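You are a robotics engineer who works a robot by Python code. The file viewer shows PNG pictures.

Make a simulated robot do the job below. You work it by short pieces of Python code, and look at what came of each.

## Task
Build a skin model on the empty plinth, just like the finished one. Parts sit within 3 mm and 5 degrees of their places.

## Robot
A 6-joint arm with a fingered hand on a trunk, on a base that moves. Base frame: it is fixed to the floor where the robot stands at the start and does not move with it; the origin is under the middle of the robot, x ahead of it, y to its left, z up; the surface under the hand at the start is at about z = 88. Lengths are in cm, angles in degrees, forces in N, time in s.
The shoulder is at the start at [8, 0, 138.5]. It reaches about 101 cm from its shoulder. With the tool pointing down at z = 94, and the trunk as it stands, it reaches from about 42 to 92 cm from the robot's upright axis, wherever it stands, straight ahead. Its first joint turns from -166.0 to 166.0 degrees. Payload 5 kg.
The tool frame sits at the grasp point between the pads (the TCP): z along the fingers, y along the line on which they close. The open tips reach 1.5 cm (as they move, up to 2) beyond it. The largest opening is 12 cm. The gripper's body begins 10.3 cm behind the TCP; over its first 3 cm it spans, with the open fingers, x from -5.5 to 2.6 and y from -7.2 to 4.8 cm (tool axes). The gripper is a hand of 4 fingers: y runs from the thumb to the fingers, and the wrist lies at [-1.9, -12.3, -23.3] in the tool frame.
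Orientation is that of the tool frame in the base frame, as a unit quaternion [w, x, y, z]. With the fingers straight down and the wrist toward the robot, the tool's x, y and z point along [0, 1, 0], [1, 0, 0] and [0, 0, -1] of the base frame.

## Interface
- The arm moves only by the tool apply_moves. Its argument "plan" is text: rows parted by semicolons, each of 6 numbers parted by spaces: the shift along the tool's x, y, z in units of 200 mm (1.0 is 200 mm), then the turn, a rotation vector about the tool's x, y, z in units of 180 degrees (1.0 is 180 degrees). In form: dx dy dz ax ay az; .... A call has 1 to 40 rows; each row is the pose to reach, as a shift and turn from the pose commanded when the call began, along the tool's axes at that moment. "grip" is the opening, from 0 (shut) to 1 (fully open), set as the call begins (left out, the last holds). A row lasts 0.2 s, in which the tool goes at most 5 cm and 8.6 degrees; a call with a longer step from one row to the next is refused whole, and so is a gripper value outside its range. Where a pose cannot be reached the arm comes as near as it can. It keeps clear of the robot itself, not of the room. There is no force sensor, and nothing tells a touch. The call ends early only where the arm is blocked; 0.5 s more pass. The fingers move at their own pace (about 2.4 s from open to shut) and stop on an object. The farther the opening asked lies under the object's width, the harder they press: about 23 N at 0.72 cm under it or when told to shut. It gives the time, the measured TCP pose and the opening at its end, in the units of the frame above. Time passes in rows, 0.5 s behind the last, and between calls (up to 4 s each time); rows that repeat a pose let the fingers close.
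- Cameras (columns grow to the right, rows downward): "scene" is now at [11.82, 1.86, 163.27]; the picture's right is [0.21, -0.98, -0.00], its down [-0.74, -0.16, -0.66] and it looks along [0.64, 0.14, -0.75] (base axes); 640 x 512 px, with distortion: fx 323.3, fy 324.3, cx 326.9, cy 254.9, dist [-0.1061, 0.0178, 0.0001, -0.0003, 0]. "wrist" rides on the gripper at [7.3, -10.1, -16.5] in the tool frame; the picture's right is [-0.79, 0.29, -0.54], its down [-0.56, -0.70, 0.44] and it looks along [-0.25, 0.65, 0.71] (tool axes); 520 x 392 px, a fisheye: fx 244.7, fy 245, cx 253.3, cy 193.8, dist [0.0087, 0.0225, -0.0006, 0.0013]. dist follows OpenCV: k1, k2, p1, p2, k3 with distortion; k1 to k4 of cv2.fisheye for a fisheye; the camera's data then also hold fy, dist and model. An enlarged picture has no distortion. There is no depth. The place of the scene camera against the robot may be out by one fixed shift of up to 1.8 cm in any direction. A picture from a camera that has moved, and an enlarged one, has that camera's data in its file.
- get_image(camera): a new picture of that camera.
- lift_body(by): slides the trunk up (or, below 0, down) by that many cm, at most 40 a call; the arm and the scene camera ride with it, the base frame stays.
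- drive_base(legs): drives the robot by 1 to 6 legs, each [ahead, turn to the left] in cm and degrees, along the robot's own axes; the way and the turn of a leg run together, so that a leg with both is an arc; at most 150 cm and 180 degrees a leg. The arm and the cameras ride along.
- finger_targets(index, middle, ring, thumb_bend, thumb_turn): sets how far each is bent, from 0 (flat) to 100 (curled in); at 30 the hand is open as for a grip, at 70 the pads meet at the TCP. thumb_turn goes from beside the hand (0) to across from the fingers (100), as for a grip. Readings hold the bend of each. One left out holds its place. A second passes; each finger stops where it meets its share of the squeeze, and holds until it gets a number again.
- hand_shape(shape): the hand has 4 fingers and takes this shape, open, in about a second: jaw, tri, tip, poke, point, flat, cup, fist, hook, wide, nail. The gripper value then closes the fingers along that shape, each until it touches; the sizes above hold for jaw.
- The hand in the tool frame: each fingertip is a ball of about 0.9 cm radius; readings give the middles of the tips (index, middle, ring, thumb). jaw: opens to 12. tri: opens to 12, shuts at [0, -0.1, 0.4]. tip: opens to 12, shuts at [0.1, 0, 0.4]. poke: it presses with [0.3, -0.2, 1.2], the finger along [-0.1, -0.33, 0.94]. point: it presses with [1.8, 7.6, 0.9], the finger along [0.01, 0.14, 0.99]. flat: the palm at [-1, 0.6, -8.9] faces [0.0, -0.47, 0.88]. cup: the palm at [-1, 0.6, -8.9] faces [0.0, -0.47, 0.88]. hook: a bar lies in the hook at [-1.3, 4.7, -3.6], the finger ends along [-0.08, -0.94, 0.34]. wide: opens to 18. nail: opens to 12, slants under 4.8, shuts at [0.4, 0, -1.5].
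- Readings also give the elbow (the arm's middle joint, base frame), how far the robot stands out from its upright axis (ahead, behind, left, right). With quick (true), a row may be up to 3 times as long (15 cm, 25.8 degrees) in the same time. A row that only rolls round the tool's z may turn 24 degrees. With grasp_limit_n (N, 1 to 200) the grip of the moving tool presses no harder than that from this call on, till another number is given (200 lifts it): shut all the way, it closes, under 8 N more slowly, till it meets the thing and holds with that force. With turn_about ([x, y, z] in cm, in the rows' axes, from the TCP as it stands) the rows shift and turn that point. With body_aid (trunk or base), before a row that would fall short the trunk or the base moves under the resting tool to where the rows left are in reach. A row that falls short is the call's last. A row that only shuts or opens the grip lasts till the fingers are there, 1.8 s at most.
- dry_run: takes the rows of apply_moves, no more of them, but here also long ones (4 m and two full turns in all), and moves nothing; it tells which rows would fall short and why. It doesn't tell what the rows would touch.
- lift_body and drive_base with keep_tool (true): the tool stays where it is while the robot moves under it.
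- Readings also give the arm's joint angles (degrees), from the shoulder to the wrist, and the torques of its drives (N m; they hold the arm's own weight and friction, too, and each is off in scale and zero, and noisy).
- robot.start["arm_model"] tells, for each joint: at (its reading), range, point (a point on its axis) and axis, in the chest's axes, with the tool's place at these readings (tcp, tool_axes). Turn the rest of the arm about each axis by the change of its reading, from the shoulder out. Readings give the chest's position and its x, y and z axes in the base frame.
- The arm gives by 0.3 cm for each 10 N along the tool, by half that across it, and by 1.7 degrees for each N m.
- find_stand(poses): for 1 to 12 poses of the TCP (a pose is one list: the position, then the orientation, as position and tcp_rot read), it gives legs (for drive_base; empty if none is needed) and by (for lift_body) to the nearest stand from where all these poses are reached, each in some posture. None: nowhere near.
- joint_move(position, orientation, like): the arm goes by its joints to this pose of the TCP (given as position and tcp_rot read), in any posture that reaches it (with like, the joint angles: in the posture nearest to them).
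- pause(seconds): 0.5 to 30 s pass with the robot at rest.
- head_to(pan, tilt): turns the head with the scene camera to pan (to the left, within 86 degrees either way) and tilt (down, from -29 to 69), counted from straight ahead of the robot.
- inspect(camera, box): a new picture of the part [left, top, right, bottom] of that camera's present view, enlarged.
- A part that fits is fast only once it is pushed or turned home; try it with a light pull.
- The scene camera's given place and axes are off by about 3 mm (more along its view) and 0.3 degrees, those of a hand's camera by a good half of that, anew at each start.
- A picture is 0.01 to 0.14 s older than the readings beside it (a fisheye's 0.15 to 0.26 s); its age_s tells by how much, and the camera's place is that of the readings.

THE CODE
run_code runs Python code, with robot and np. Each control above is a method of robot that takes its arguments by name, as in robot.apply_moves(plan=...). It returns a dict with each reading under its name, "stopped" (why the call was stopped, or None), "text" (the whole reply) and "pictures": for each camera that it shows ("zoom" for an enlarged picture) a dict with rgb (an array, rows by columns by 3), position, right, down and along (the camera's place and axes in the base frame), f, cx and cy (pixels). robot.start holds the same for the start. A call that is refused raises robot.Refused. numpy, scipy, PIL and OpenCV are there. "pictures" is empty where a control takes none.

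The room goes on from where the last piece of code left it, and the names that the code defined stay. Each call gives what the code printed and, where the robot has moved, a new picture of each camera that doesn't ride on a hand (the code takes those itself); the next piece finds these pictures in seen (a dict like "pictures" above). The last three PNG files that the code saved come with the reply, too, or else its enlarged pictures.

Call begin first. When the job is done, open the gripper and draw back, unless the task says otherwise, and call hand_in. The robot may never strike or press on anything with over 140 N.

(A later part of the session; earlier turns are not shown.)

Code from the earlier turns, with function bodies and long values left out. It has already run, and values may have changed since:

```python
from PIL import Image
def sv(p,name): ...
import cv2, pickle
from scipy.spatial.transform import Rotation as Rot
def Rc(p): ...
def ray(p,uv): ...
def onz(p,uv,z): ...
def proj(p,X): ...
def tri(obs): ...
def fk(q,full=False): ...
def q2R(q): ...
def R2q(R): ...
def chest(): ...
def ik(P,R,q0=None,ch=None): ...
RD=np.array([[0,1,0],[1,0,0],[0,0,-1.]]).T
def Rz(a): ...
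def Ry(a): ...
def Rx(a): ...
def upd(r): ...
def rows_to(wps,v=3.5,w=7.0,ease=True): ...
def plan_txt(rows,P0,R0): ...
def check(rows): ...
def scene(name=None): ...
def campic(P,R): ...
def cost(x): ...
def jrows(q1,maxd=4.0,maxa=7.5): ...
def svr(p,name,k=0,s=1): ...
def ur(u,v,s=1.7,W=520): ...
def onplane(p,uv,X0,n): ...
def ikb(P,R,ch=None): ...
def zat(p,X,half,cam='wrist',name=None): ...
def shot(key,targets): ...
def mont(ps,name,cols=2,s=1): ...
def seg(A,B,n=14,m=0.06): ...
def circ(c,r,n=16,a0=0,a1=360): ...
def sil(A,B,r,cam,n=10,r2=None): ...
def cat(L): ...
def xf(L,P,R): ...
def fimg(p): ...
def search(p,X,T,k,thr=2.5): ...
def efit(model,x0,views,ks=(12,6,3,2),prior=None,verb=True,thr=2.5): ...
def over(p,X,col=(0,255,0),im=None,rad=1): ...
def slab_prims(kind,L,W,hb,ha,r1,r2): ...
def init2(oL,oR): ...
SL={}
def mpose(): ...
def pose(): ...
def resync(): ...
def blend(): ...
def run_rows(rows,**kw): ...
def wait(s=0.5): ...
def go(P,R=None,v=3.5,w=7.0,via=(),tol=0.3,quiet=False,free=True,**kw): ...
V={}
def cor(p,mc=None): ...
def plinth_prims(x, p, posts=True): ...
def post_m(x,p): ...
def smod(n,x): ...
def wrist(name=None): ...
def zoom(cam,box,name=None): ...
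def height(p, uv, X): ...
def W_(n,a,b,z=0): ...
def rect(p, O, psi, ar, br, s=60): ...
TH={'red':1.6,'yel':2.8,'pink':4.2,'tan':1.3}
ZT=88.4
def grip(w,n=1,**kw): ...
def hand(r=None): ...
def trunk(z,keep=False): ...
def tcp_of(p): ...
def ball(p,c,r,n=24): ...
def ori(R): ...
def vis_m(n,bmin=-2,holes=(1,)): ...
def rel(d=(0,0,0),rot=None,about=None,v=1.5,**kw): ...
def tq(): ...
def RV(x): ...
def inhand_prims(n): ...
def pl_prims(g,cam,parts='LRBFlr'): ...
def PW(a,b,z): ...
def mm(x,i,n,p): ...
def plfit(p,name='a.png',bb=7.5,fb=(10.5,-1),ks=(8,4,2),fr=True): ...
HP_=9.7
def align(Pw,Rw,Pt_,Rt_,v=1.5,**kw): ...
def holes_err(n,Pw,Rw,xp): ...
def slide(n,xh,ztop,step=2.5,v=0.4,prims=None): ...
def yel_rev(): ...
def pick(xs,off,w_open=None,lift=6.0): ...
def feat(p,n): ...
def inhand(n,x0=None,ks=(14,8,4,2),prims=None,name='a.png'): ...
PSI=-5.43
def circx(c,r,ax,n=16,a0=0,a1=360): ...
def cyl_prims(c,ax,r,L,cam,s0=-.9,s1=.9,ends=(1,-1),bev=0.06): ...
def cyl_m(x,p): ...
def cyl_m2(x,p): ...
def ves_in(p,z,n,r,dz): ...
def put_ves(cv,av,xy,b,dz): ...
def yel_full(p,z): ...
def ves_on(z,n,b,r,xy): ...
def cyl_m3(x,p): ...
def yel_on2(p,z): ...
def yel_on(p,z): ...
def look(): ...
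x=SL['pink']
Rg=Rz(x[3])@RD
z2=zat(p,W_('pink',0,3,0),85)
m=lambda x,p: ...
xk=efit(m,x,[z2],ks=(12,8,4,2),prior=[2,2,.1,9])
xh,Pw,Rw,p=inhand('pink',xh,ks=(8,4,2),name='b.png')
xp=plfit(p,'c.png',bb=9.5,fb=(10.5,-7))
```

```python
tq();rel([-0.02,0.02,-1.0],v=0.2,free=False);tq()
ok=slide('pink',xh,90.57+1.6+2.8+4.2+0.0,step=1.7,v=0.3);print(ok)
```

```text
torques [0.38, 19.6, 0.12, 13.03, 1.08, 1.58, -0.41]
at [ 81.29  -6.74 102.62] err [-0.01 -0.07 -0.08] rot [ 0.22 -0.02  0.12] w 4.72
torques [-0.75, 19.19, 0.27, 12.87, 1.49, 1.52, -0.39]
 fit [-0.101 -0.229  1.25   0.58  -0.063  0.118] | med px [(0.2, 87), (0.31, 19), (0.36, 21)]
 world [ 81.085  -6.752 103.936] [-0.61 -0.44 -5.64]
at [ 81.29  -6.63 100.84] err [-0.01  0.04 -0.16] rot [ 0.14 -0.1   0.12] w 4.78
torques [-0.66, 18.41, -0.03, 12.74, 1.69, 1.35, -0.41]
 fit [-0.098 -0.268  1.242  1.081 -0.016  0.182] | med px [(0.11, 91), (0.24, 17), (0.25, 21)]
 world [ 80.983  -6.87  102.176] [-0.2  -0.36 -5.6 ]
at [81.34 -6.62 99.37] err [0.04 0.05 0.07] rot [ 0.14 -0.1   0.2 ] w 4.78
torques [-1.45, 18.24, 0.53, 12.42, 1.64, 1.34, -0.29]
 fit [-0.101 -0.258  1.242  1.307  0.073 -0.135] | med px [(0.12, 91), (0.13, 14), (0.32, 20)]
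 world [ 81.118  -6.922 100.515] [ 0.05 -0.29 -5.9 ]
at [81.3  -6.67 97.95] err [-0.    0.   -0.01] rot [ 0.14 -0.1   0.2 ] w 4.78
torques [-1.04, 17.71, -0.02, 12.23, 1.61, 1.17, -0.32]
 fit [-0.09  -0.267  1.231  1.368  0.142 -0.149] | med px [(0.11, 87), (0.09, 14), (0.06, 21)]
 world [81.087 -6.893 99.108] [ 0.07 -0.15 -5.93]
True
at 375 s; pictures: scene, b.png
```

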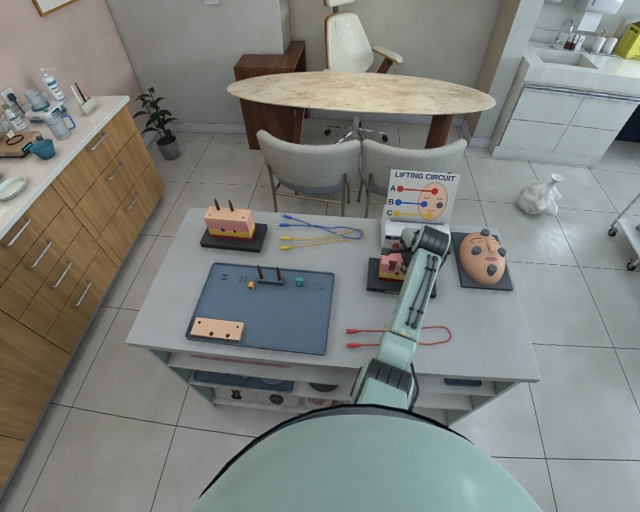

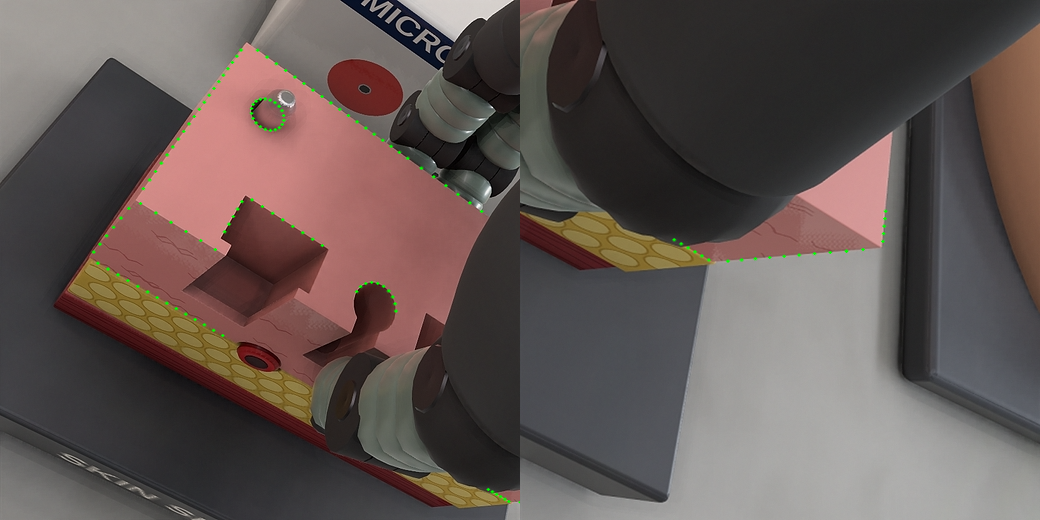

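```python
grip(7.4);rel([0,0,6.5],v=1.2)
go(PW(-7,-5,14),Rz(PSI)@RD)
p=wrist();ST1=zat(p,PW(0,0,6),75);
def pink_top(z,x0=None,name=None):
    P=slab_prims('pink',15,5.6,6,1.2,.46,.36)[:5]+[seg((-1.2,5.4,0),(-1.2,3,0),8),circ((-1.85,1.2,0),.625,10,-100,120),seg((-1.2,-.3,0),(-1.2,-2.1,0),6),circ((-1.85,-3.8,0),.625,10,-100,120)]
    m=lambda x,p:xf(P,x[:3],Rz(x[3]));x=efit(m,np.r_[PW(0,0,8.6),PSI-.3],[z],ks=(8,4,2),prior=[1,1,.3,1]);return x,m(x,0)[0]
xk,Xk=pink_top(ST1)
TG={'teal':([78,26,90],33),'or':([75.9,41.3,89.3],33)}
go([69,21,101],Rz(0)@RD,via=[([72,5,104],Rz(0)@RD)]);shot('G1',TG)
go([70,35,101],Rz(0)@RD);shot('G2',TG)
go([79,34,102],Rz(75)@RD);shot('G3',TG)
go([79,19,101],Rz(75)@RD);shot('G4',TG)
mont([over(ST1,Xk)],'a.png',1)
mont([V['G1']['teal'],V['G4']['teal'],V['G2']['or'],V['G3']['or']],'b.png')
```

```text
at [ 81.21  -6.55 104.52] err [-0.09  0.12  0.06] rot [ 0.14 -0.1   0.2 ] w 7.47
at [ 73.56 -11.19 104.54] err [-0.12 -0.03 -0.03] rot [ 0.08 -0.08  0.16] w 7.47
 fit [81.213 -6.778 99.083 -6.157] | med px [(0.08, 81)]
at [ 68.97  21.12 101.02] err [-0.03  0.12  0.02] rot [ 0.32 -0.16  0.  ] w 7.47
at [ 70.16  35.15 100.96] err [ 0.16  0.15 -0.04] rot [ 0.08 -0.08 -0.16] w 7.47
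at [ 78.99  33.91 101.95] err [-0.01 -0.09 -0.05] rot [ 0.    0.   -0.06] w 7.47
at [ 79.03  19.13 101.01] err [0.03 0.13 0.01] rot [ 0.11 -0.01 -0.17] w 7.47
at 392 s; pictures: scene, a.png, b.png
```

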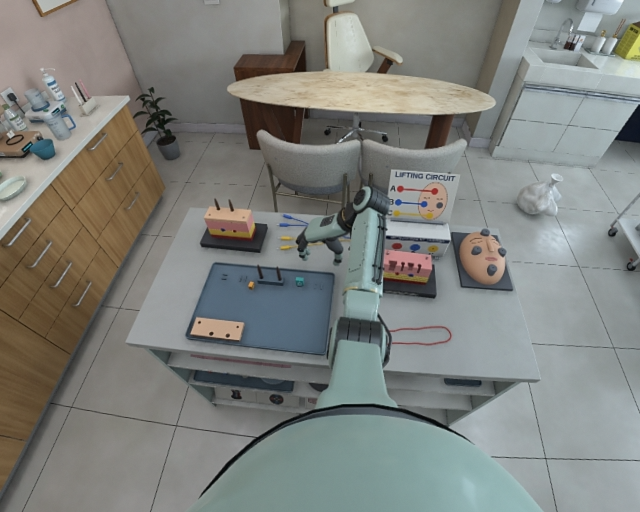

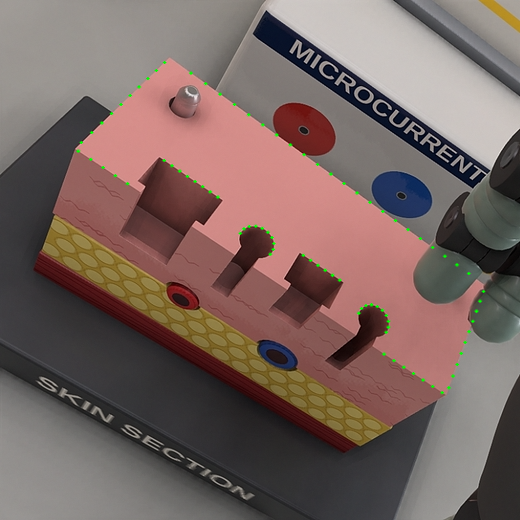

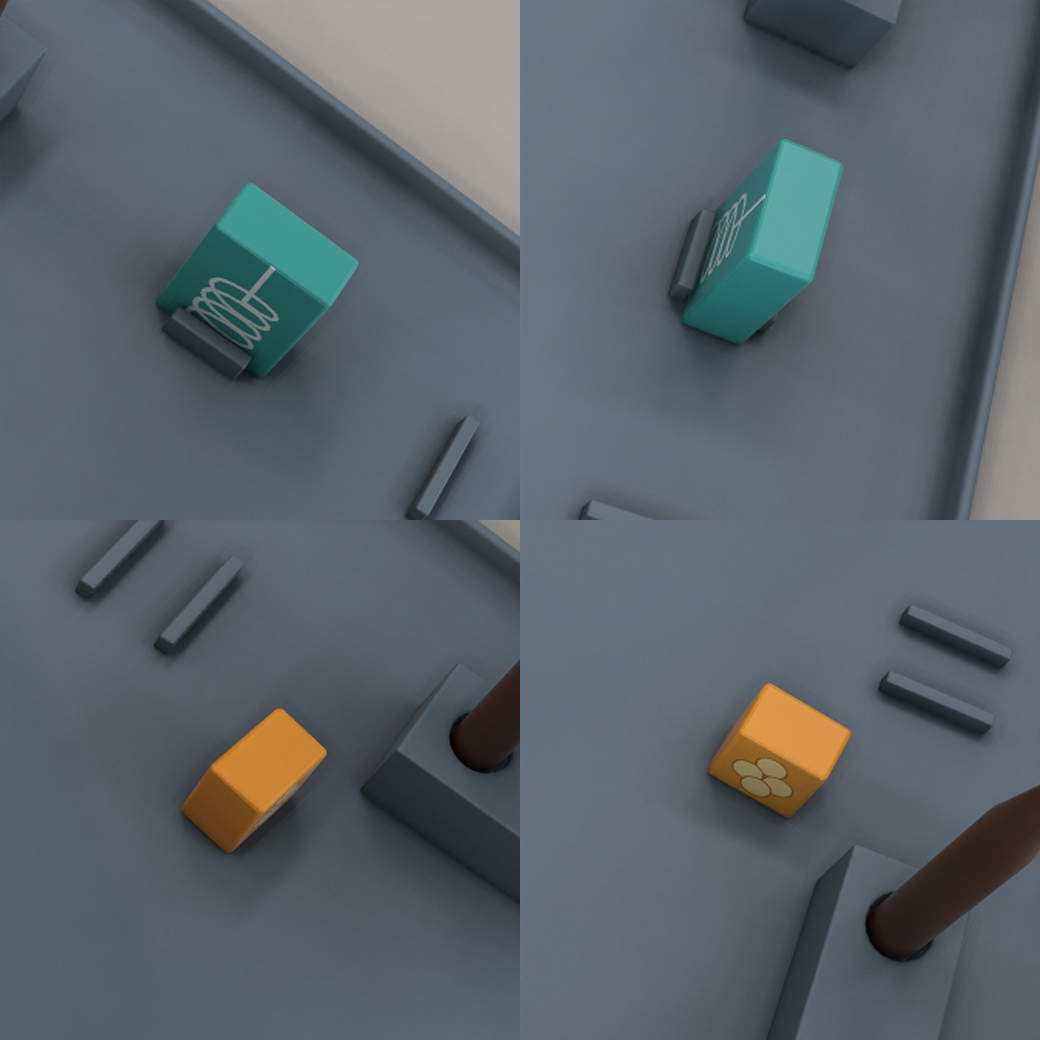

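```python
def box_prims(O,R,t,w,h,cam,inner=False,bev=0.06,skip=()):
    c=R.T@(cam-O);lo=np.array([-t/2,-w/2,-h]);hi=np.array([t/2,w/2,0]);P=[]
    for ax in range(3):
        i,j=[k for k in range(3) if k!=ax]
        for si in (0,1):
            for sj in (0,1):
                vi=(c[i]>hi[i]) if si else (c[i]<lo[i]);vj=(c[j]>hi[j]) if sj else (c[j]<lo[j])
                A=lo.copy();A[i]=(hi[i]-.3*bev) if si else (lo[i]+.3*bev);A[j]=(hi[j]-.3*bev) if sj else (lo[j]+.3*bev);B=A.copy();B[ax]=hi[ax]
                if ((vi!=vj) or (inner and vi and vj)) and (ax,si,sj) not in skip: P.append(seg(A,B,9,.15))
    return xf(P,O,R)
def boxfit(x0,vs,prior,ks=(14,8,4,2),skip=()):
    x=np.array(x0,float)
    for k in ks:
        R0=Rz(x[3]);x1=x.copy()
        def m(y,p):
            # visibility frozen at x1
            cam=y[:3]+Rz(y[3])@(R0.T@(p['position']-x1[:3]))
            X,T=box_prims(x1[:3],R0,*x1[4:],p['position'],skip=skip);L=(X-x1[:3])@R0*(y[4:]/x1[4:])
            return L@Rz(y[3]).T+y[:3],T@R0@Rz(y[3]).T
        x=efit(m,x,vs,ks=(k,),prior=prior,verb=(k==ks[-1]))
    return x
tT=tri([(V['G1']['teal'],(288,245)),(V['G4']['teal'],(277,211))]);tO=tri([(V['G2']['or'],(269,240)),(V['G3']['or'],(275,211))]);print(tT,tO)
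vt=[V['G1']['teal'],V['G4']['teal'],V['B']['teal']];vo=[V['G2']['or'],V['G3']['or'],V['E']['or'],V['D']['or']]
XT=boxfit(np.r_[tT[0],-4,1.1,2.3,tT[0][2]-88.4],vt,[1,1,1,9,1,1,1],skip=[(1,0,0)])
XO=boxfit(np.r_[tO[0],75,1.1,1.7,tO[0][2]-88.4],vo,[1,1,1,9,1,1,1])
mont([over(v,box_prims(X[:3],Rz(X[3]),*X[4:],v['position'],True)[0]) for X,vv in ((XT,vt),(XO,vo)) for v in vv[:3]],'a.png',3,0.8)
def rectv(p,O,psi,br,zr,s=60):
    Z=np.arange(zr[1],zr[0],-1/s);B=np.arange(br[1],br[0],-1/s);bb,zz=np.meshgrid(B,Z)
    X=np.c_[0*bb.ravel(),bb.ravel(),zz.ravel()]@Rz(psi).T+O;u=proj(p,X).astype(np.float32)
    im=cv2.remap(np.asarray(p['rgb']).astype(np.uint8),u[:,0].reshape(bb.shape),u[:,1].reshape(bb.shape),cv2.INTER_CUBIC)
    for a in range(int(np.ceil(zr[0])),int(zr[1])+1):
        for b in range(int(np.ceil(br[0])),int(br[1])+1):
            cv2.drawMarker(im,(int(round((br[1]-b)*s)),int(round((zr[1]-a)*s))),(0,255,0) if a or b else (255,255,0),cv2.MARKER_CROSS,5 if a or b else 11)
    return im
Image.fromarray(rectv(ST1,xk[:3]+Rz(xk[3])@[-2.8,0,0],xk[3],(-8,8),(-9,1),55)).save('b.png')
```

```text
(array([77.465, 26.025, 91.451]), [0.04, 0.04]) (array([75.48 , 41.594, 90.295]), [0.031, 0.031])
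 fit [77.56  26.002 91.438 -3.17   1.064  2.43   2.872] | med px [(0.23, 45), (0.08, 25), (1.16, 30)]
 fit [75.59  41.604 90.224 77.363  1.219  1.824  1.936] | med px [(0.11, 54), (0.16, 30), (1.43, 15), (0.75, 51)]
at 392 s; pictures: a.png, b.png
```

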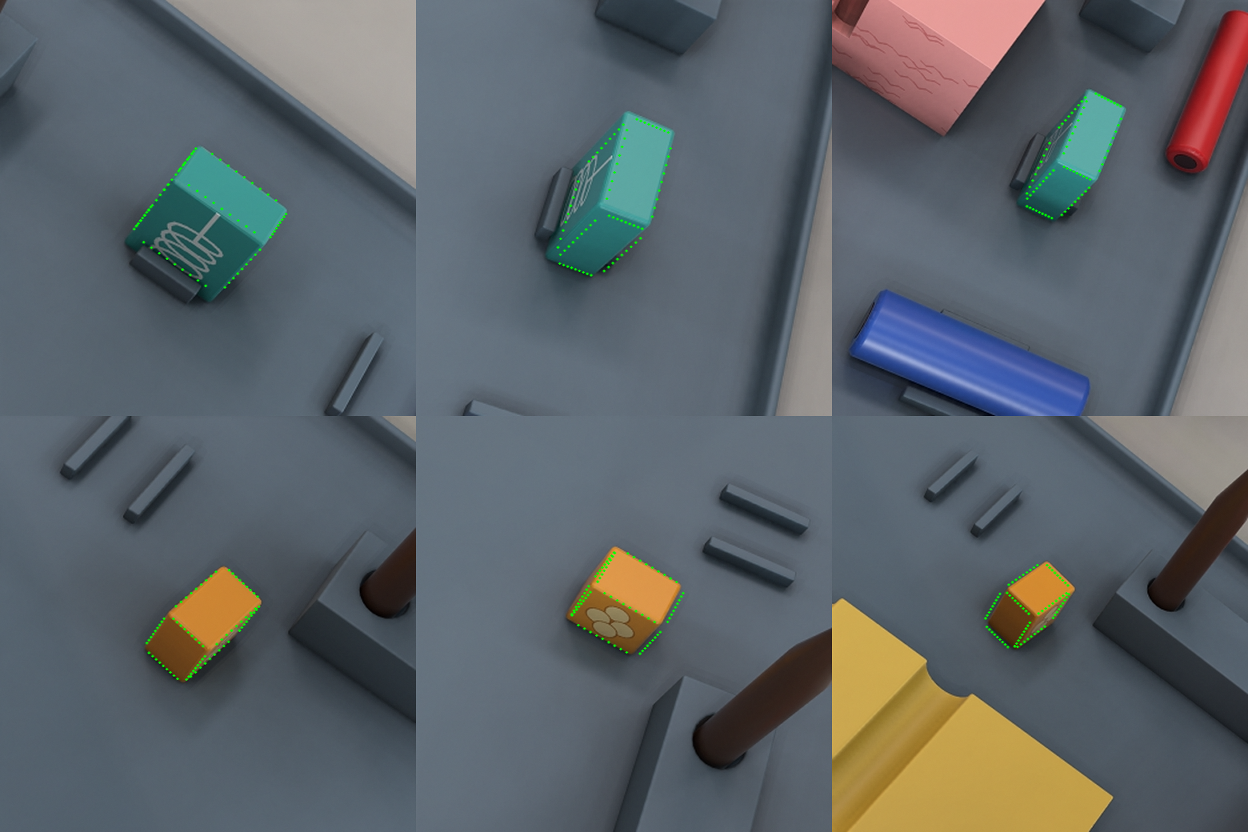

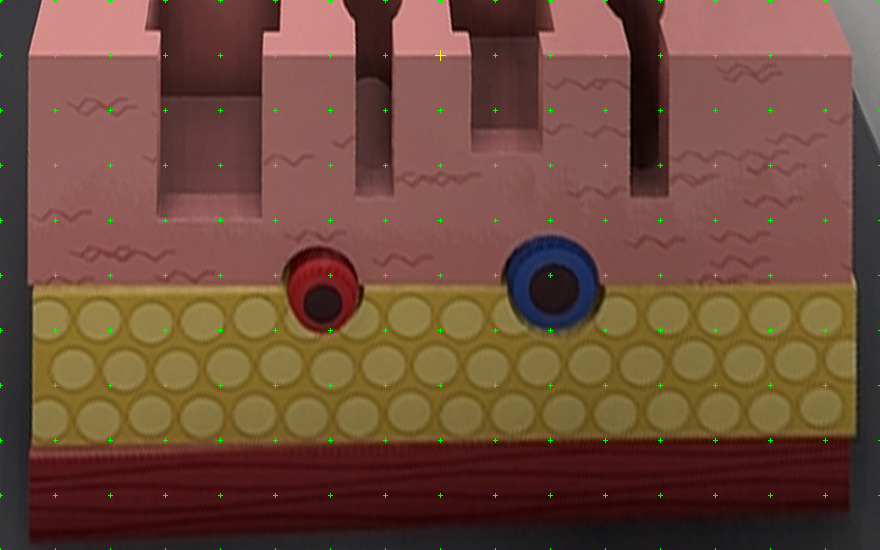

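```python
def boxfit1(x0,v,prior,ks=(14,8,4,2),skip=(),inner=False):
    # x: X,Y,psi,t,w,h ; stands on the tray
    x=np.array(x0,float)
    for k in ks:
        x1=x.copy();O1=np.r_[x1[:2],ZT+x1[5]];R0=Rz(x1[2])
        X,T=box_prims(O1,R0,*x1[3:],v['position'],skip=skip,inner=inner)
        m=lambda y,p:(((X-O1)@R0*(y[3:]/x1[3:]))@Rz(y[2]).T+np.r_[y[:2],ZT+y[5]],T@R0@Rz(y[2]).T)
        x=efit(m,x,[v],ks=(k,),prior=prior,verb=(k==ks[-1]))
    return x,m(x,v)[0]
ims=[]
for v in vt[:2]:
    x_,X_=boxfit1([77.46,26.02,-3,1.1,2.3,3.0],v,[1,1,9,.1,.1,.1],skip=[(1,0,0)]);ims.append(over(v,X_))
for v in vo[:2]:
    x_,X_=boxfit1([75.48,41.6,77,1.1,1.7,1.8],v,[1,1,9,.1,.1,.1]);ims.append(over(v,X_))
mont(ims,'a.png',4,0.65)
upd(robot.hand_shape(shape='tip'));grip(2.6);hand()
Rg=Rz(-3.5)@RD
go([77.46,26.02,95.5],Rg,via=[([77.46,23,101],Rg)],v=2)
p=wrist();z1=zat(p,[77.46,26.02,91.5],42,name='b.png')
```

```text
fit [77.534 26.004 -3.51   1.147  2.428  3.008] | med px [(0.08, 45)]
 fit [77.451 26.049 -3.259  1.187  2.35   3.202] | med px [(0.09, 45)]
 fit [75.518 41.609 77.294  1.214  1.79   1.975] | med px [(0.05, 54)]
 fit [75.448 41.536 77.289  1.134  1.804  2.056] | med px [(0.05, 54)]
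tip w 2.37 tips [[0.04, 2.23, 0.43], [-1.05, -0.36, -5.52], [-3.31, -0.86, -6.58], [0.01, -2.27, 0.41]] bend [61.0, 93.0, 95.0, 62.0, 100.0]
at [77.51 25.98 95.58] err [ 0.05 -0.04  0.08] rot [ 0.16 -0.   -0.06] w 2.36
at 401 s; pictures: scene, a.png, b.png
```

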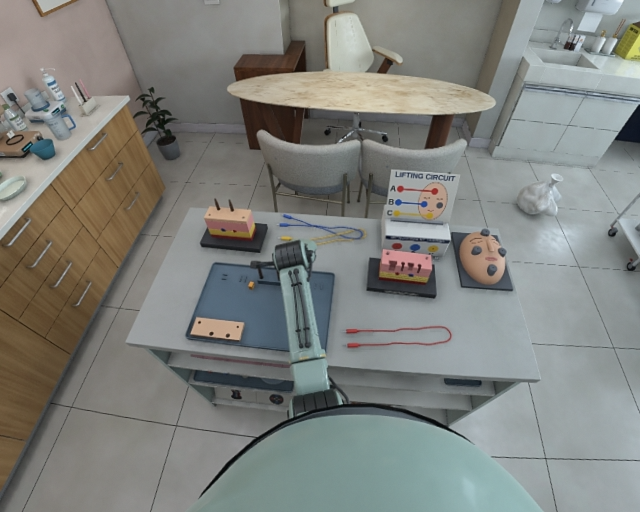

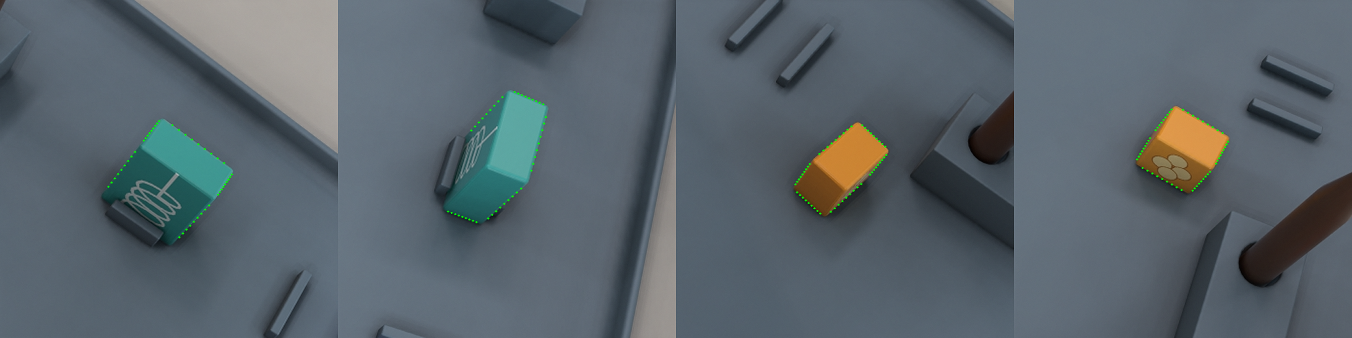

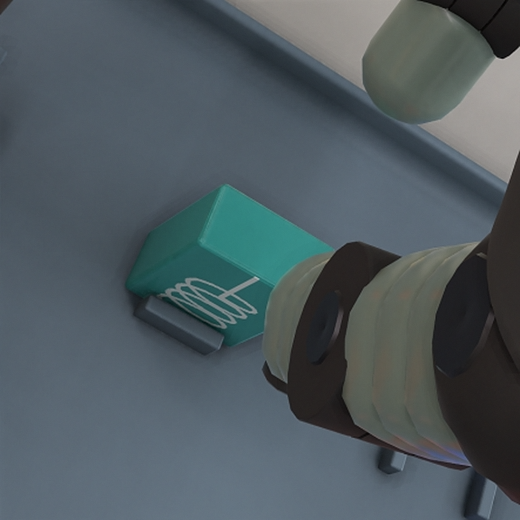

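```python
GD={'teal':(1.17,2.39,3.05),'or':(1.17,1.79,1.98)}
def gl_prims(n,fb=0.45,tb=0.0,low=True):
    t,w,h=GD[n];e=.018;t2,w2=t/2-e,w/2-e
    P=[seg((-t2,w2,-h+e),(t2,w2,-h+e),10,.15),seg((t2,w2,-e),(t2,w2,-h),14,.1),seg((t2,w2-.1,-e),(t2,tb,-e),10,0)]
    if low: P+=[seg((-t2,w2-.1,-h+e),(-t2,fb,-h+e),8,0)]
    I_=[seg((-t2,w2,-e),(t2,w2,-e),8,.15),seg((-t2,w2,-e),(-t2,w2,-h),12,.1),seg((-t2,w2-.1,-e),(-t2,w2-.7,-e),6,0)]
    return P,I_
P_,I_=gl_prims('teal',tb=-.6,low=False);t,w,h=GD['teal']
m=lambda x,p:xf(P_+I_[1:2]+[seg((-t/2,-w/2,-h),(-t/2,-w/2,-h+1.0),6,.1)],np.r_[x[:2],ZT+h],Rz(x[2]))
xt=efit(m,[77.5,26.02,-3.4],[z1],ks=(10,6,3,2),prior=[1,1,.3]);im=over(z1,m(xt,0)[0])
Pt,Rt=tcp_of(p);tgt=np.r_[xt[:2],ZT+h-0.55+0.42]+Rz(xt[2])@[0.04,0,0];d=tgt-Pt;print(d,Pt,ori(Rt))
rel(d+[0,0,1.8],v=0.8);rel([0,0,-1.8],v=0.4,free=False);hand()
p0=wrist();z2=zat(p0,pose()[0]-[0,0,1],42)
grip(0,n=4,grasp_limit_n=12);hand()
p1=wrist();z3=zat(p1,pose()[0]-[0,0,1],42)
mont([im,z2,z3],'a.png',3,0.85)
```

```text
fit [77.454 26.065 -3.318] | med px [(0.25, 36)]
[ 0.124  0.04  -4.325] [77.37  26.022 95.645] [ 0.04  0.06 -3.61]
at [77.5  26.03 93.03] err [-0.09 -0.02  0.04] rot [ 0.13 -0.   -0.05] w 2.36
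at [77.6  26.1  91.34] err [0.03 0.05 0.14] rot [ 0.1  -0.   -0.04] w 2.36
tip w 2.36 tips [[0.04, 2.23, 0.43], [-1.05, -0.36, -5.52], [-3.31, -0.86, -6.58], [0.01, -2.27, 0.41]] bend [61.0, 93.0, 95.0, 63.0, 100.0]
tip w 0.94 tips [[0.2, 1.29, 0.36], [-1.18, -0.31, -6.9], [-3.36, -0.53, -7.68], [0.0, -1.23, 0.37]] bend [67.0, 100.0, 100.0, 67.0, 100.0]
at 407 s; pictures: scene, a.png
```

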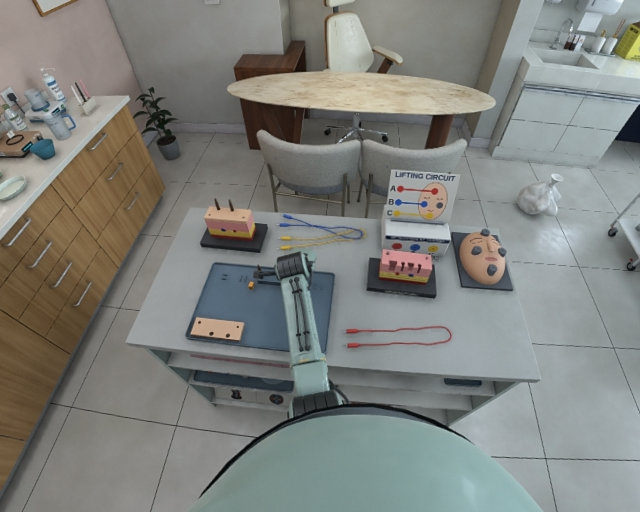

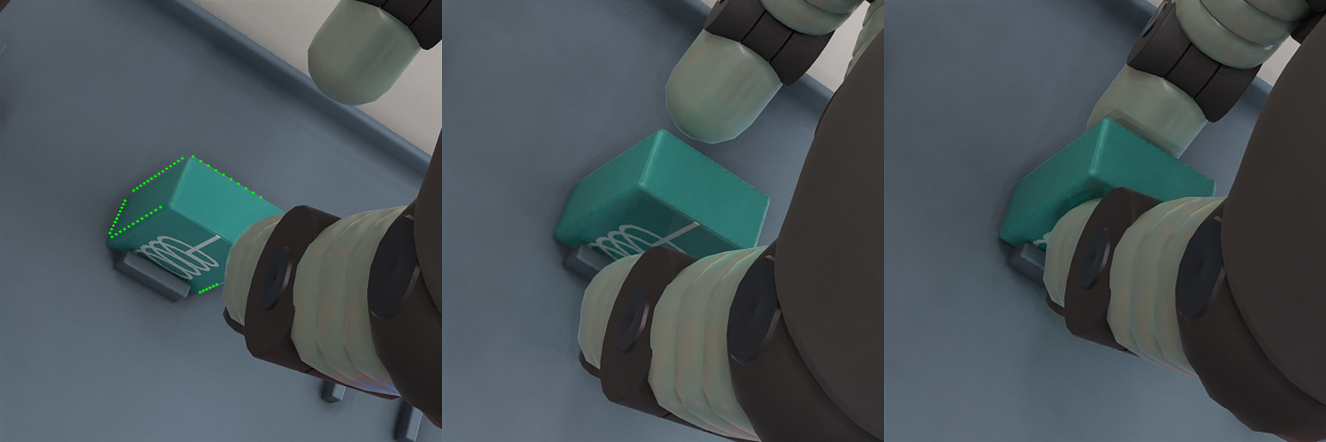

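```python
P_,I_=gl_prims('teal',tb=-1.1,low=False)
m=lambda x,p:xf(P_+I_[1:2]+[seg((t/2,-w/2+.018,-.018),(-t/2+.2,-w/2+.018,-.018),6,.15)],np.r_[x[:2],ZT+h],Rz(x[2]))
xt=efit(m,xt,[z2],ks=(10,6,3,2),prior=[1,1,.5]);Pt,Rt=tcp_of(p0);Rb=Rt@RD.T
g0=np.r_[Rb.T@(np.r_[xt[:2],ZT+h]-Pt),np.degrees(Rot.from_matrix(Rb.T@Rz(xt[2])).as_rotvec())];print('in tool frame before closing',g0)
rel([0,0,0.9],v=0.3,quiet=True);rel([0,0,2.5],v=0.8);hand()
def gl_in(n,g,zfix,ks=(14,8,4,2),fb=0.75,low=True,bot=True,prior=(1,1,.02,6,6,6)):
    p=wrist();Pt,Rt=tcp_of(p);Rb=Rt@RD.T;t,w,h=GD[n]
    P_,I_=gl_prims(n,fb=fb,tb=-w/2+.15,low=low)
    if not bot: P_=[seg((t/2-.018,w/2-.018,-.018),(t/2-.018,w/2-.018,-h*.45),10,.1),P_[2]];I_=[I_[0],seg((-t/2,w/2,-.1),(-t/2,w/2,-h*.45),6,.1)]
    else: I_=I_[:2]
    pr=P_+[seg((t/2-.1,-w/2+.018,-.018),(t/2-.45,-w/2+.018,-.018),5,0)]+I_
    z=zat(p,Pt+Rb@(g[:3]+[0,0,-h/2]),36)
    m=lambda x,p:xf(pr,Pt+Rb@x[:3],Rb@RV(x[3:]))
    g=np.array(g,float);g[2]=zfix
    x=efit(m,g,[z],ks=ks,prior=prior)
    return x,Pt+Rb@x[:3],Rb@RV(x[3:]),p,over(z,m(x,z)[0])
g,Pw,Rw,p,im=gl_in('teal',g0+[.1,0,0,0,2,0],g0[2])
mont([over(z2,m(xt,0)[0]),im],'a.png')
```

```text
fit [77.612 25.992 -4.387] | med px [(0.38, 42)]
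in tool frame before closing [ 0.044 -0.131  0.042 -0.052  0.08  -0.951]
at [77.59 26.11 94.65] err [0.   0.06 0.06] rot [ 0.08 -0.   -0.03] w 0.94
tip w 0.94 tips [[0.2, 1.29, 0.36], [-1.18, -0.31, -6.9], [-3.36, -0.53, -7.68], [0.0, -1.23, 0.37]] bend [67.0, 100.0, 100.0, 67.0, 100.0]
 fit [ 0.35  -0.168  0.043  1.598  6.359  5.985] | med px [(0.28, 50)]
at 411 s; pictures: scene, a.png
```

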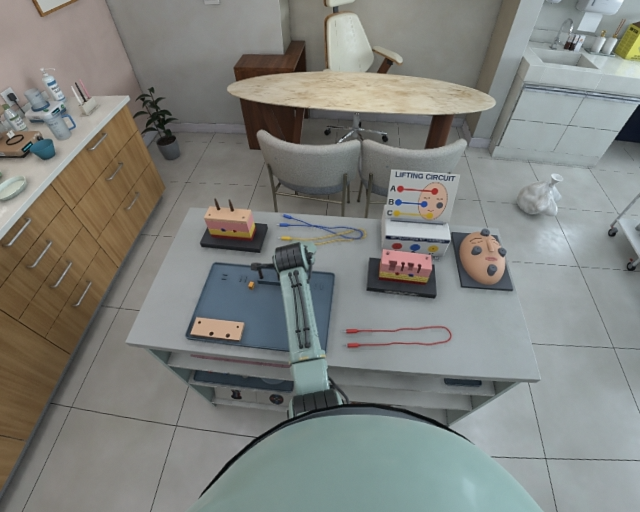

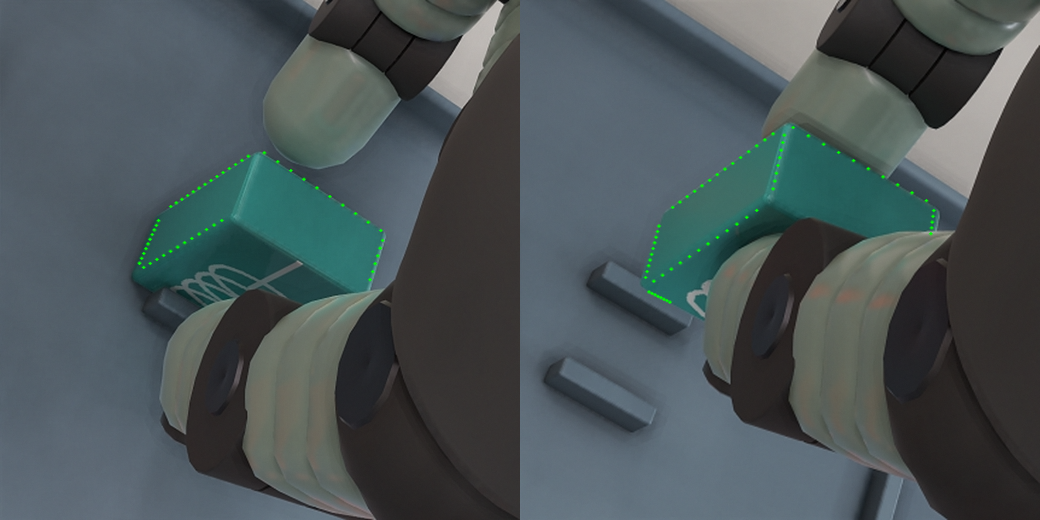

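```python
go([75,14,101],Rz(80)@RD,via=[([77.5,24,100],Rz(0)@RD)],v=2,w=6)
g,Pw,Rw,p,im=gl_in('teal',g,g[2],ks=(6,3,2))
sc=scene();zs=zat(sc,Pw-[0,0,1],53,'scene');uv=proj(zs,Pw-[0,0,1])[0];print(uv)
zs2=zat(sc,Pw-[0,0,1],18,'scene')
X_=box_prims(Pw,Rw,*GD['teal'],zs2['position'],True)[0]
mont([im,over(zs2,X_)],'a.png')
```

```text
at [ 75.06  14.02 101.11] err [0.06 0.02 0.11] rot [ 0.02  0.23 -0.21] w 0.94
 fit [ 0.362 -0.196  0.046  3.498  7.701  4.561] | med px [(0.56, 55)]
[318.602 257.373]
at 415 s; pictures: scene, a.png
```

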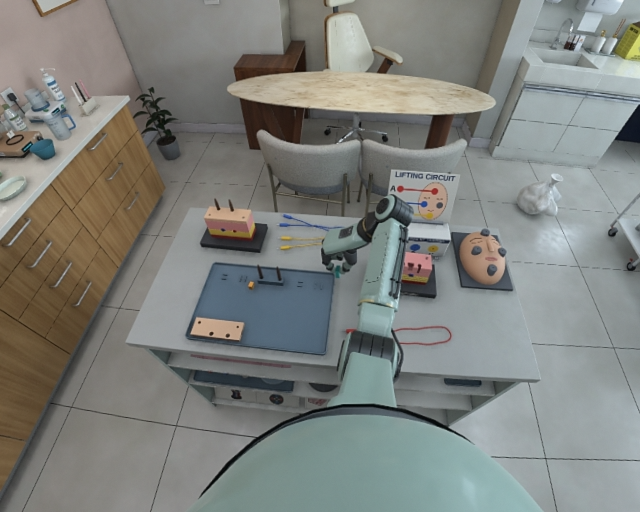

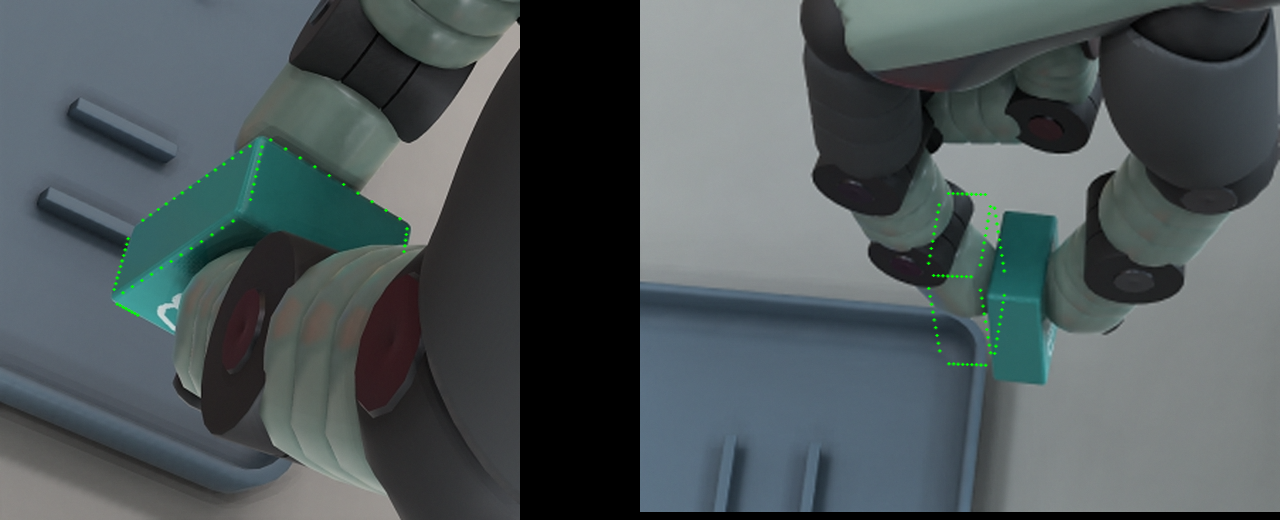

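```python
def gl_joint(n,g,zs,sh,ks=(10,6,3,2),fb=.75):
    p=wrist();Pt,Rt=tcp_of(p);Rb=Rt@RD.T;t,w,h=GD[n];e=.018
    z=zat(p,Pt+Rb@(g[:3]+[0,0,-h/2]),36)
    P_,I_=gl_prims(n,fb=fb,tb=-w/2+.15)
    z['pr']=P_+[seg((t/2-.1,-w/2+e,-e),(t/2-.45,-w/2+e,-e),5,0)]+I_[:2]
    t2,w2=t/2-e,w/2-e
    zs=dict(zs);zs['pr']=[seg((-t2,-w2,-e),(t2,-w2,-e),10,.15),seg((-t2,w2,-h+e),(t2,w2,-h+e),10,.15),seg((t2,w2,-h*.45),(t2,w2,-h+.1),10,0),seg((t2,-w2+.1,-e),(t2,-.2,-e),6,0),seg((-t2,-w2,-.15),(-t2,-w2,-.5),4,0),seg((-t2,w2-.1,-h+e),(-t2,w2-.9,-h+e),6,0),seg((-t2,w2,-e),(t2,w2,-e),8,.15)]
    C=Rc(zs);D=np.linalg.norm(Pt-zs['position'])/zs['f']
    def m(x,p):
        s=C[:,:2]@x[6:8] if p is zs else 0
        return xf(p['pr'],Pt+Rb@x[:3]+s,Rb@RV(x[3:6]))
    x=efit(m,np.r_[g,np.array(sh)*D],[z,zs],ks=ks,prior=[1,1,.02,9,9,9,9,9])
    mont([over(z,m(x,z)[0]),over(zs,m(x,zs)[0])],'a.png');return x[:6]
g2=gl_joint('teal',np.r_[g[:3],1,4,4],zs2,(60,18))
```

```text
fit [ 0.235 -0.159  0.186  3.278  3.469  4.006  1.244  0.455] | med px [(0.35, 48), (0.38, 52)]
at 415 s; pictures: a.png
```

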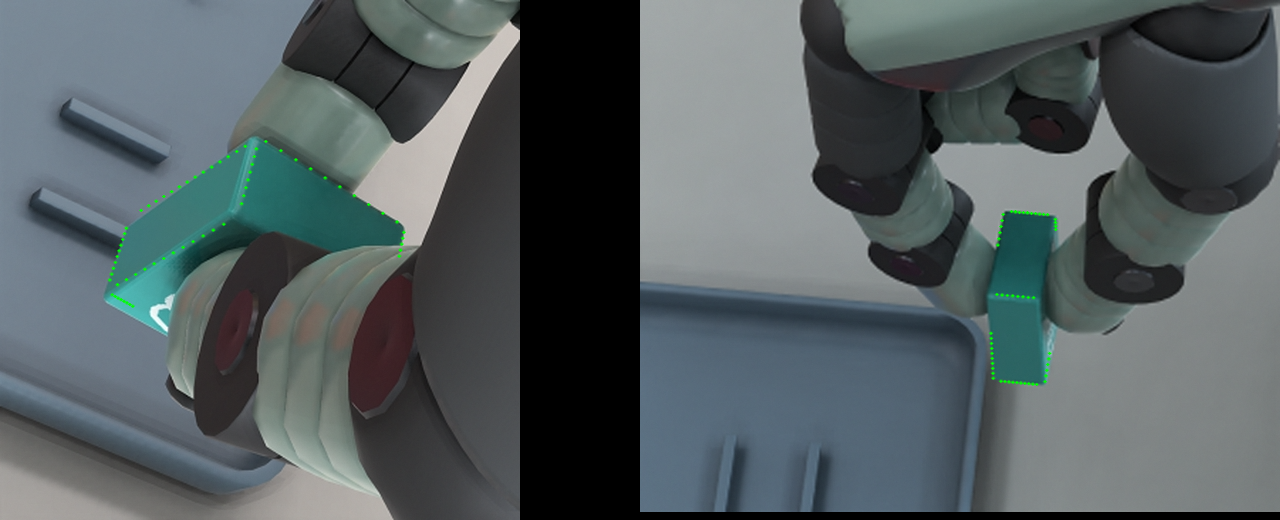

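```python
def redges(O,R,dims,bev,cam,edges):
    # edges: (axis, si, sj, s0, s1, n, kind) ; kind 's' silhouette, 'i' inner
    t,w,h=dims;c=R.T@(cam-O);lo=np.array([-t/2,-w/2,-h])+bev;hi=np.array([t/2,w/2,0])-bev;P=[]
    for ax,si,sj,s0,s1,n,kind in edges:
        i,j=[k for k in range(3) if k!=ax];A=lo.copy();A[i]=hi[i] if si else lo[i];A[j]=hi[j] if sj else lo[j];B=A.copy();B[ax]=hi[ax]
        out=np.zeros(3);out[i]=1 if si else -1;out[j]=1 if sj else -1
        if kind=='s':
            nn=np.cross(np.eye(3)[ax],c-A);nn/=np.linalg.norm(nn);nn*=np.sign(nn@out)
        else: nn=out/2**.5
        P.append(seg(A+(B-A)*s0+bev*nn,A+(B-A)*s1+bev*nn,n,0))
    return xf(P,O,R)
def sil_edges(O,R,dims,cam,skip=()):
    t,w,h=dims;c=R.T@(cam-O);lo=np.array([-t/2,-w/2,-h]);hi=np.array([t/2,w/2,0]);E=[]
    for ax in range(3):
        i,j=[k for k in range(3) if k!=ax]
        for si in (0,1):
            for sj in (0,1):
                vi=(c[i]>hi[i]) if si else (c[i]<lo[i]);vj=(c[j]>hi[j]) if sj else (c[j]<lo[j])
                if vi!=vj and (ax,si,sj) not in skip: E.append((ax,si,sj,.08,.92,10,'s'))
    return E
def dimfit(vs,Es,xy0,psi0,d0,bev=None):
    n=len(vs);vs=[dict(v,i=i) for i,v in enumerate(vs)]
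    def m(x,p):
        i=p['i'];return redges(np.r_[x[5+3*i:7+3*i],ZT+x[2]+x[7+3*i]],Rz(x[4]),x[:3],x[3],p['position'],Es[i])
    x0=np.r_[d0,.1,psi0,np.concatenate([np.r_[q,0] for q in xy0])]
    x=efit(m,x0,vs,ks=(10,6,3,2),prior=[9,9,9,.1,9]+[9,9,.1]*n)
    return x,[over(v,m(x,v)[0]) for v in vs]
O=np.array([77.5,26.02,91.5]);vv=[V['G1']['teal'],V['G4']['teal'],V['B']['teal'],z2]
Es=[sil_edges(O,Rz(-3.4),(1.2,2.4,3.1),v['position'],[(1,0,0)]) for v in vv[:3]]
Es[0]+= [(1,0,0,.0,.1,3,'s'),(1,0,0,.9,1,3,'s')]
Es+=[[(0,1,0,.1,.9,10,'s'),(2,1,1,.1,.9,10,'s'),(1,1,1,.1,.9,10,'s'),(0,0,1,.3,.9,8,'s'),(1,0,0,.92,1,3,'s')]]
xd,ims=dimfit(vv,Es,[(77.53,26),(77.45,26.05),(77.5,26),(77.6,26)],-3.4,(1.2,2.4,3.15))
O=np.array([75.5,41.6,90.4]);Es=[sil_edges(O,Rz(77.3),(1.2,1.8,2),v['position']) for v in vo]
xo,ims2=dimfit(vo,Es,[(75.52,41.61),(75.45,41.54),(75.5,41.55),(75.55,41.55)],77.3,(1.2,1.8,2))
mont(ims+ims2,'a.png',4,0.65)
```

```text
fit [ 1.202  2.387  3.202  0.114 -3.328 77.428 26.014 -0.053 77.453 26.053 -0.004 77.488 25.967  0.013 77.494 26.081  0.044] | med px [(0.13, 55), (0.13, 50), (0.1, 50), (0.19, 41)]
 fit [ 1.187  1.788  2.014  0.097 77.156 75.484 41.613  0.042 75.459 41.56  -0.021 75.598 41.515 -0.024 75.551 41.495  0.013] | med px [(0.13, 60), (0.06, 59), (0.11, 60), (0.09, 58)]
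at 415 s; pictures: a.png
```

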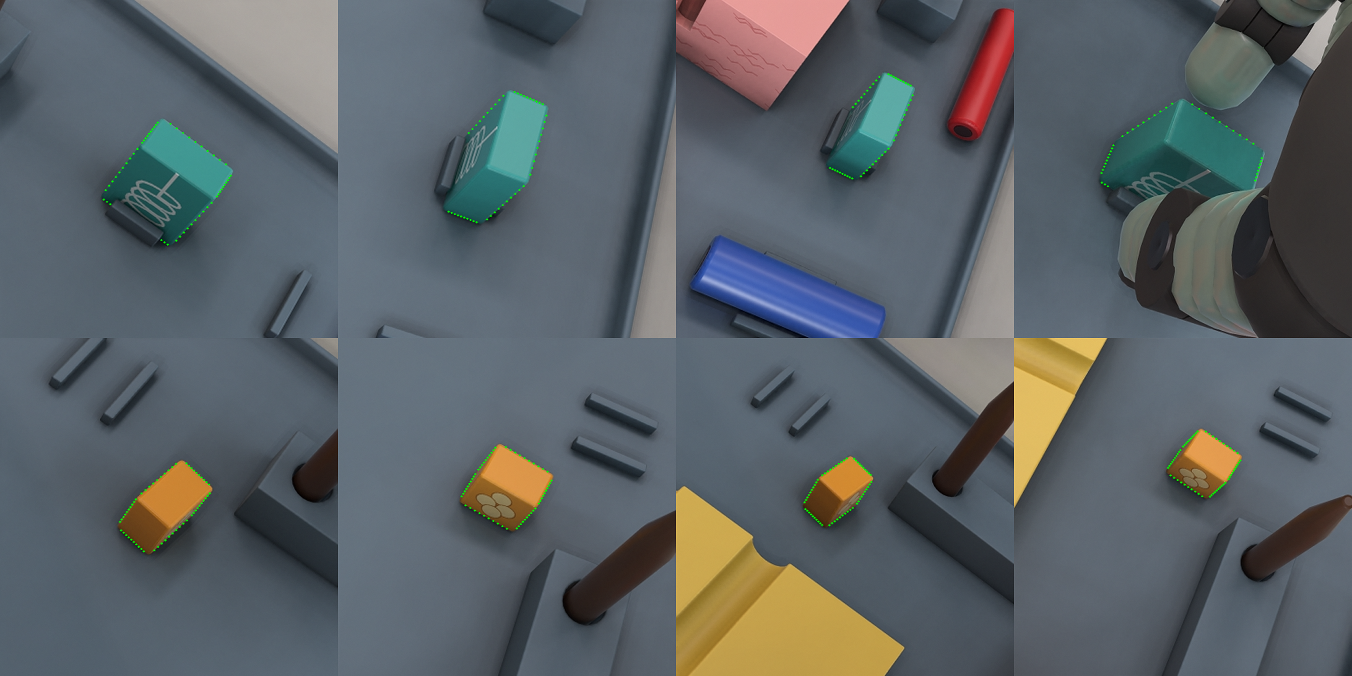

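```python
GD={'teal':(1.195,2.39,3.2),'or':(1.19,1.79,2.0)}
Pt0,Rt0=tcp_of(p0);ztop0=ZT+3.2+0.03-Pt0[2];print(ztop0)
def wr_edges(n,bot=True):
    E=[(2,1,1,.08 if bot else .55,.92,12,'s'),(1,1,1,.08,.92,12,'s'),(0,0,1,.65,.95,5,'s')]
    if bot: E+=[(0,1,0,.05,.95,10,'s'),(1,0,0,.75,.98,6,'s')]
    return E
SC_E=[(0,0,1,.05,.95,10,'s'),(0,1,0,.05,.95,10,'s'),(2,1,1,.03,.6,10,'s'),(1,1,1,.03,.4,6,'s'),(1,0,1,.03,.2,4,'s'),(1,0,0,.6,.97,6,'s')]
def gl_joint(n,g,zs=None,sh=(60,18),ks=(10,6,3,2),E=None,prior=(1,1,.02,9,9,9),p=None):
    p=p or wrist();Pt,Rt=tcp_of(p);Rb=Rt@RD.T;h=GD[n][2]
    z=zat(p,Pt+Rb@(g[:3]+[0,0,-h/2]),36);z['E']=E or wr_edges(n);vs=[z];D=0
    if zs is not None:
        zs=dict(zs,E=SC_E);C=Rc(zs);D=np.linalg.norm(Pt-zs['position'])/zs['f'];vs.append(zs)
    def m(x,p):
        s=C[:,:2]@x[6:8] if p is zs else 0
        return redges(Pt+Rb@x[:3]+s,Rb@RV(x[3:6]),GD[n],.1,p['position'],p['E'])
    x=efit(m,np.r_[g,np.array(sh)*D],vs,ks=ks,prior=list(prior)+[9,9])
    return x[:6],Pt+Rb@x[:3],Rb@RV(x[3:6]),p,[over(v,m(x,v)[0]) for v in vs]
g,Pw,Rw,p,ims=gl_joint('teal',np.r_[.25,-.16,ztop0,2,3.5,4],zs2);mont(ims,'a.png')
g_,*_=gl_joint('teal',g,ks=(4,2))
```

```text
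0.22144881493824187
 fit [ 0.102 -0.005  0.39   0.104  3.959  2.437  1.134  0.447] | med px [(0.13, 43), (0.45, 45)]
 fit [ 0.111 -0.021  0.39   0.385  4.311  2.337  0.     0.   ] | med px [(0.09, 43)]
at 415 s; pictures: a.png
```

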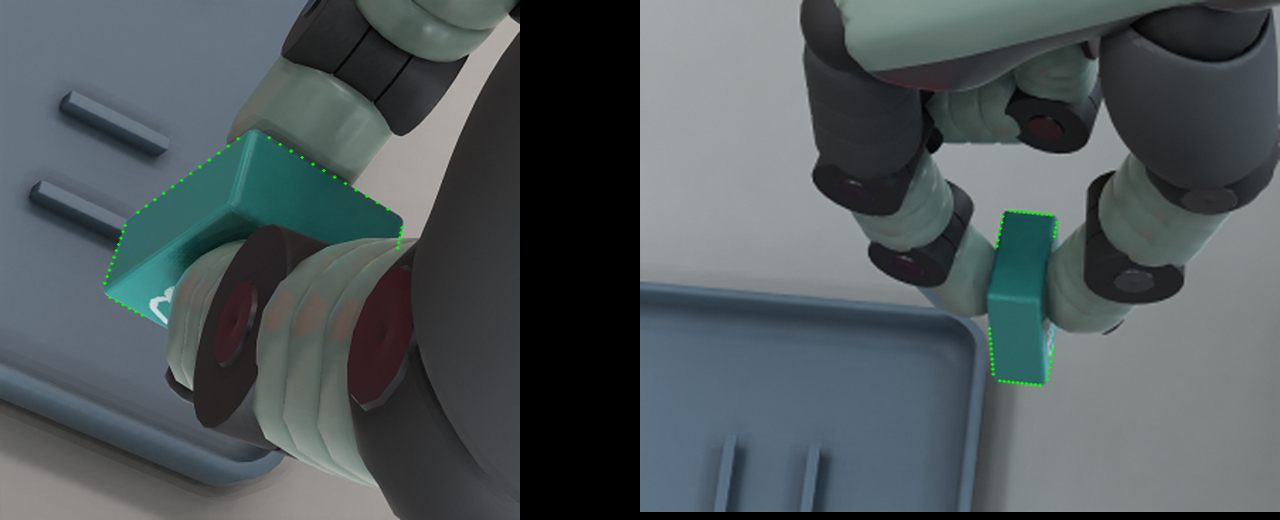

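```python
def gl_fit(n,g,p,ks=(6,3,2),E=None,prior=(1,1,9,9,9)):
    Pt,Rt=tcp_of(p);Rb=Rt@RD.T;h=GD[n][2]
    z=zat(p,Pt+Rb@(g[:3]+[0,0,-h/2]),36);E=E or wr_edges(n)
    m=lambda x,p:redges(Pt+Rb@np.r_[x[:2],g[2]],Rb@RV(x[2:]),GD[n],.1,p['position'],E)
    x=efit(m,np.r_[g[:2],g[3:]],[z],ks=ks,prior=prior);g2=np.r_[x[:2],g[2],x[2:]]
    return g2,Pt+Rb@g2[:3],Rb@RV(g2[3:]),z,m(x,z)[0]
PK={'teal':np.array([-1.85,4.2,0]),'or':np.array([-1.85,-1.2,0])}
def pink_near(p,n,x0):
    W,L=5.6,15
    P=[seg((-W/2,L/2,0),(W/2,L/2,0),22),seg((W/2,L/2,0),(W/2,6.6,0),5),seg((-W/2,L/2,0),(-W/2,5.3,0),10),seg((-1.2,5.45,0),(-2.5,5.45,0),6,.15)]
    if n=='teal': P+=[seg((W/2,5.6,0),(W/2,4.0,0),6)]
    else: P+=[seg((W/2,5.2,0),(W/2,0,0),14),seg((-1.2,5.4,0),(-1.2,3,0),8),seg((-W/2,3.1,0),(-W/2,1.7,0),6),circ((-1.85,1.2,0),.625,10,-100,120)]
    P+=[seg((-W/2,7.5,-4.2),(-W/2,4.5,-4.2),8),seg((-W/2,7.5,-.3),(-W/2,7.5,-4),8)]
    z=zat(p,x0[:3]+Rz(x0[3])@[-.5,4.5,-1],72)
    m=lambda x,p:xf(P,x[:3],Rz(x[3]));x=efit(m,x0,[z],ks=(8,4,2),prior=[1,1,.3,.5]);return x,z,m(x,z)[0]
def pocket_outline(n,xk):
    t,w=(1.3,2.5) if n=='teal' else (1.3,1.9);c=[(-t/2,w/2,0),(t/2,w/2,0),(t/2,-w/2,0),(-t/2,-w/2,0)]
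    return xf([seg(PK[n]+c[i],PK[n]+c[(i+1)%4],10,0) for i in range(4)],xk[:3],Rz(xk[3]))[0]
def gl_look(n,g,xk,**kw):
    p=wrist();g,Pw,Rw,z,Xg=gl_fit(n,g,p,**kw);xk,zk,Xk=pink_near(p,n,xk);R=Rz(xk[3])
    bot=R.T@(Pw+Rw@[0,0,-GD[n][2]]-xk[:3])-PK[n];rot=np.degrees(Rot.from_matrix(R.T@Rw).as_rotvec())
    print('bottom rel pocket',bot,'rot',rot)
    mont([over(zk,Xk),over(z,pocket_outline(n,xk),(255,255,0),over(z,Xg))],'a.png')
    return g,xk,Pw,Rw,bot,rot
g[2]=0.27;g,Pw,Rw,z_,X_=gl_fit('teal',g,p)
def tool_for(g,Pg,Rg):
    Rb=Rg@RV(g[3:]).T;return Pg-Rb@g[:3],Rb@RD
XK=np.r_[81.14,-6.83,99.13,-6.0]
P_,R_=tool_for(g,XK[:3]+Rz(XK[3])@(PK['teal']+[0,0,3.2+0.9]),Rz(XK[3]))
go(P_,R_,via=[([77,6,105.5],Rz(25)@RD),(P_+[0,0,2.5],R_)],v=2,w=6)
g,xk,Pw,Rw,bot,rot=gl_look('teal',g,XK)
```

```text
fit [ 0.196 -0.067  0.612  4.866  2.416] | med px [(0.11, 44)]
at [ 79.55  -2.3  102.99] err [-0.03  0.07  0.05] rot [-0.26  0.15  0.13] w 0.94
 fit [ 0.195 -0.067  0.649  4.918  2.187] | med px [(0.18, 43)]
 fit [81.121 -6.854 99.166 -6.064] | med px [(0.06, 62)]
bottom rel pocket [-0.04   0.062  0.896] rot [-0.209  0.175  0.027]
at 420 s; pictures: scene, a.png
```

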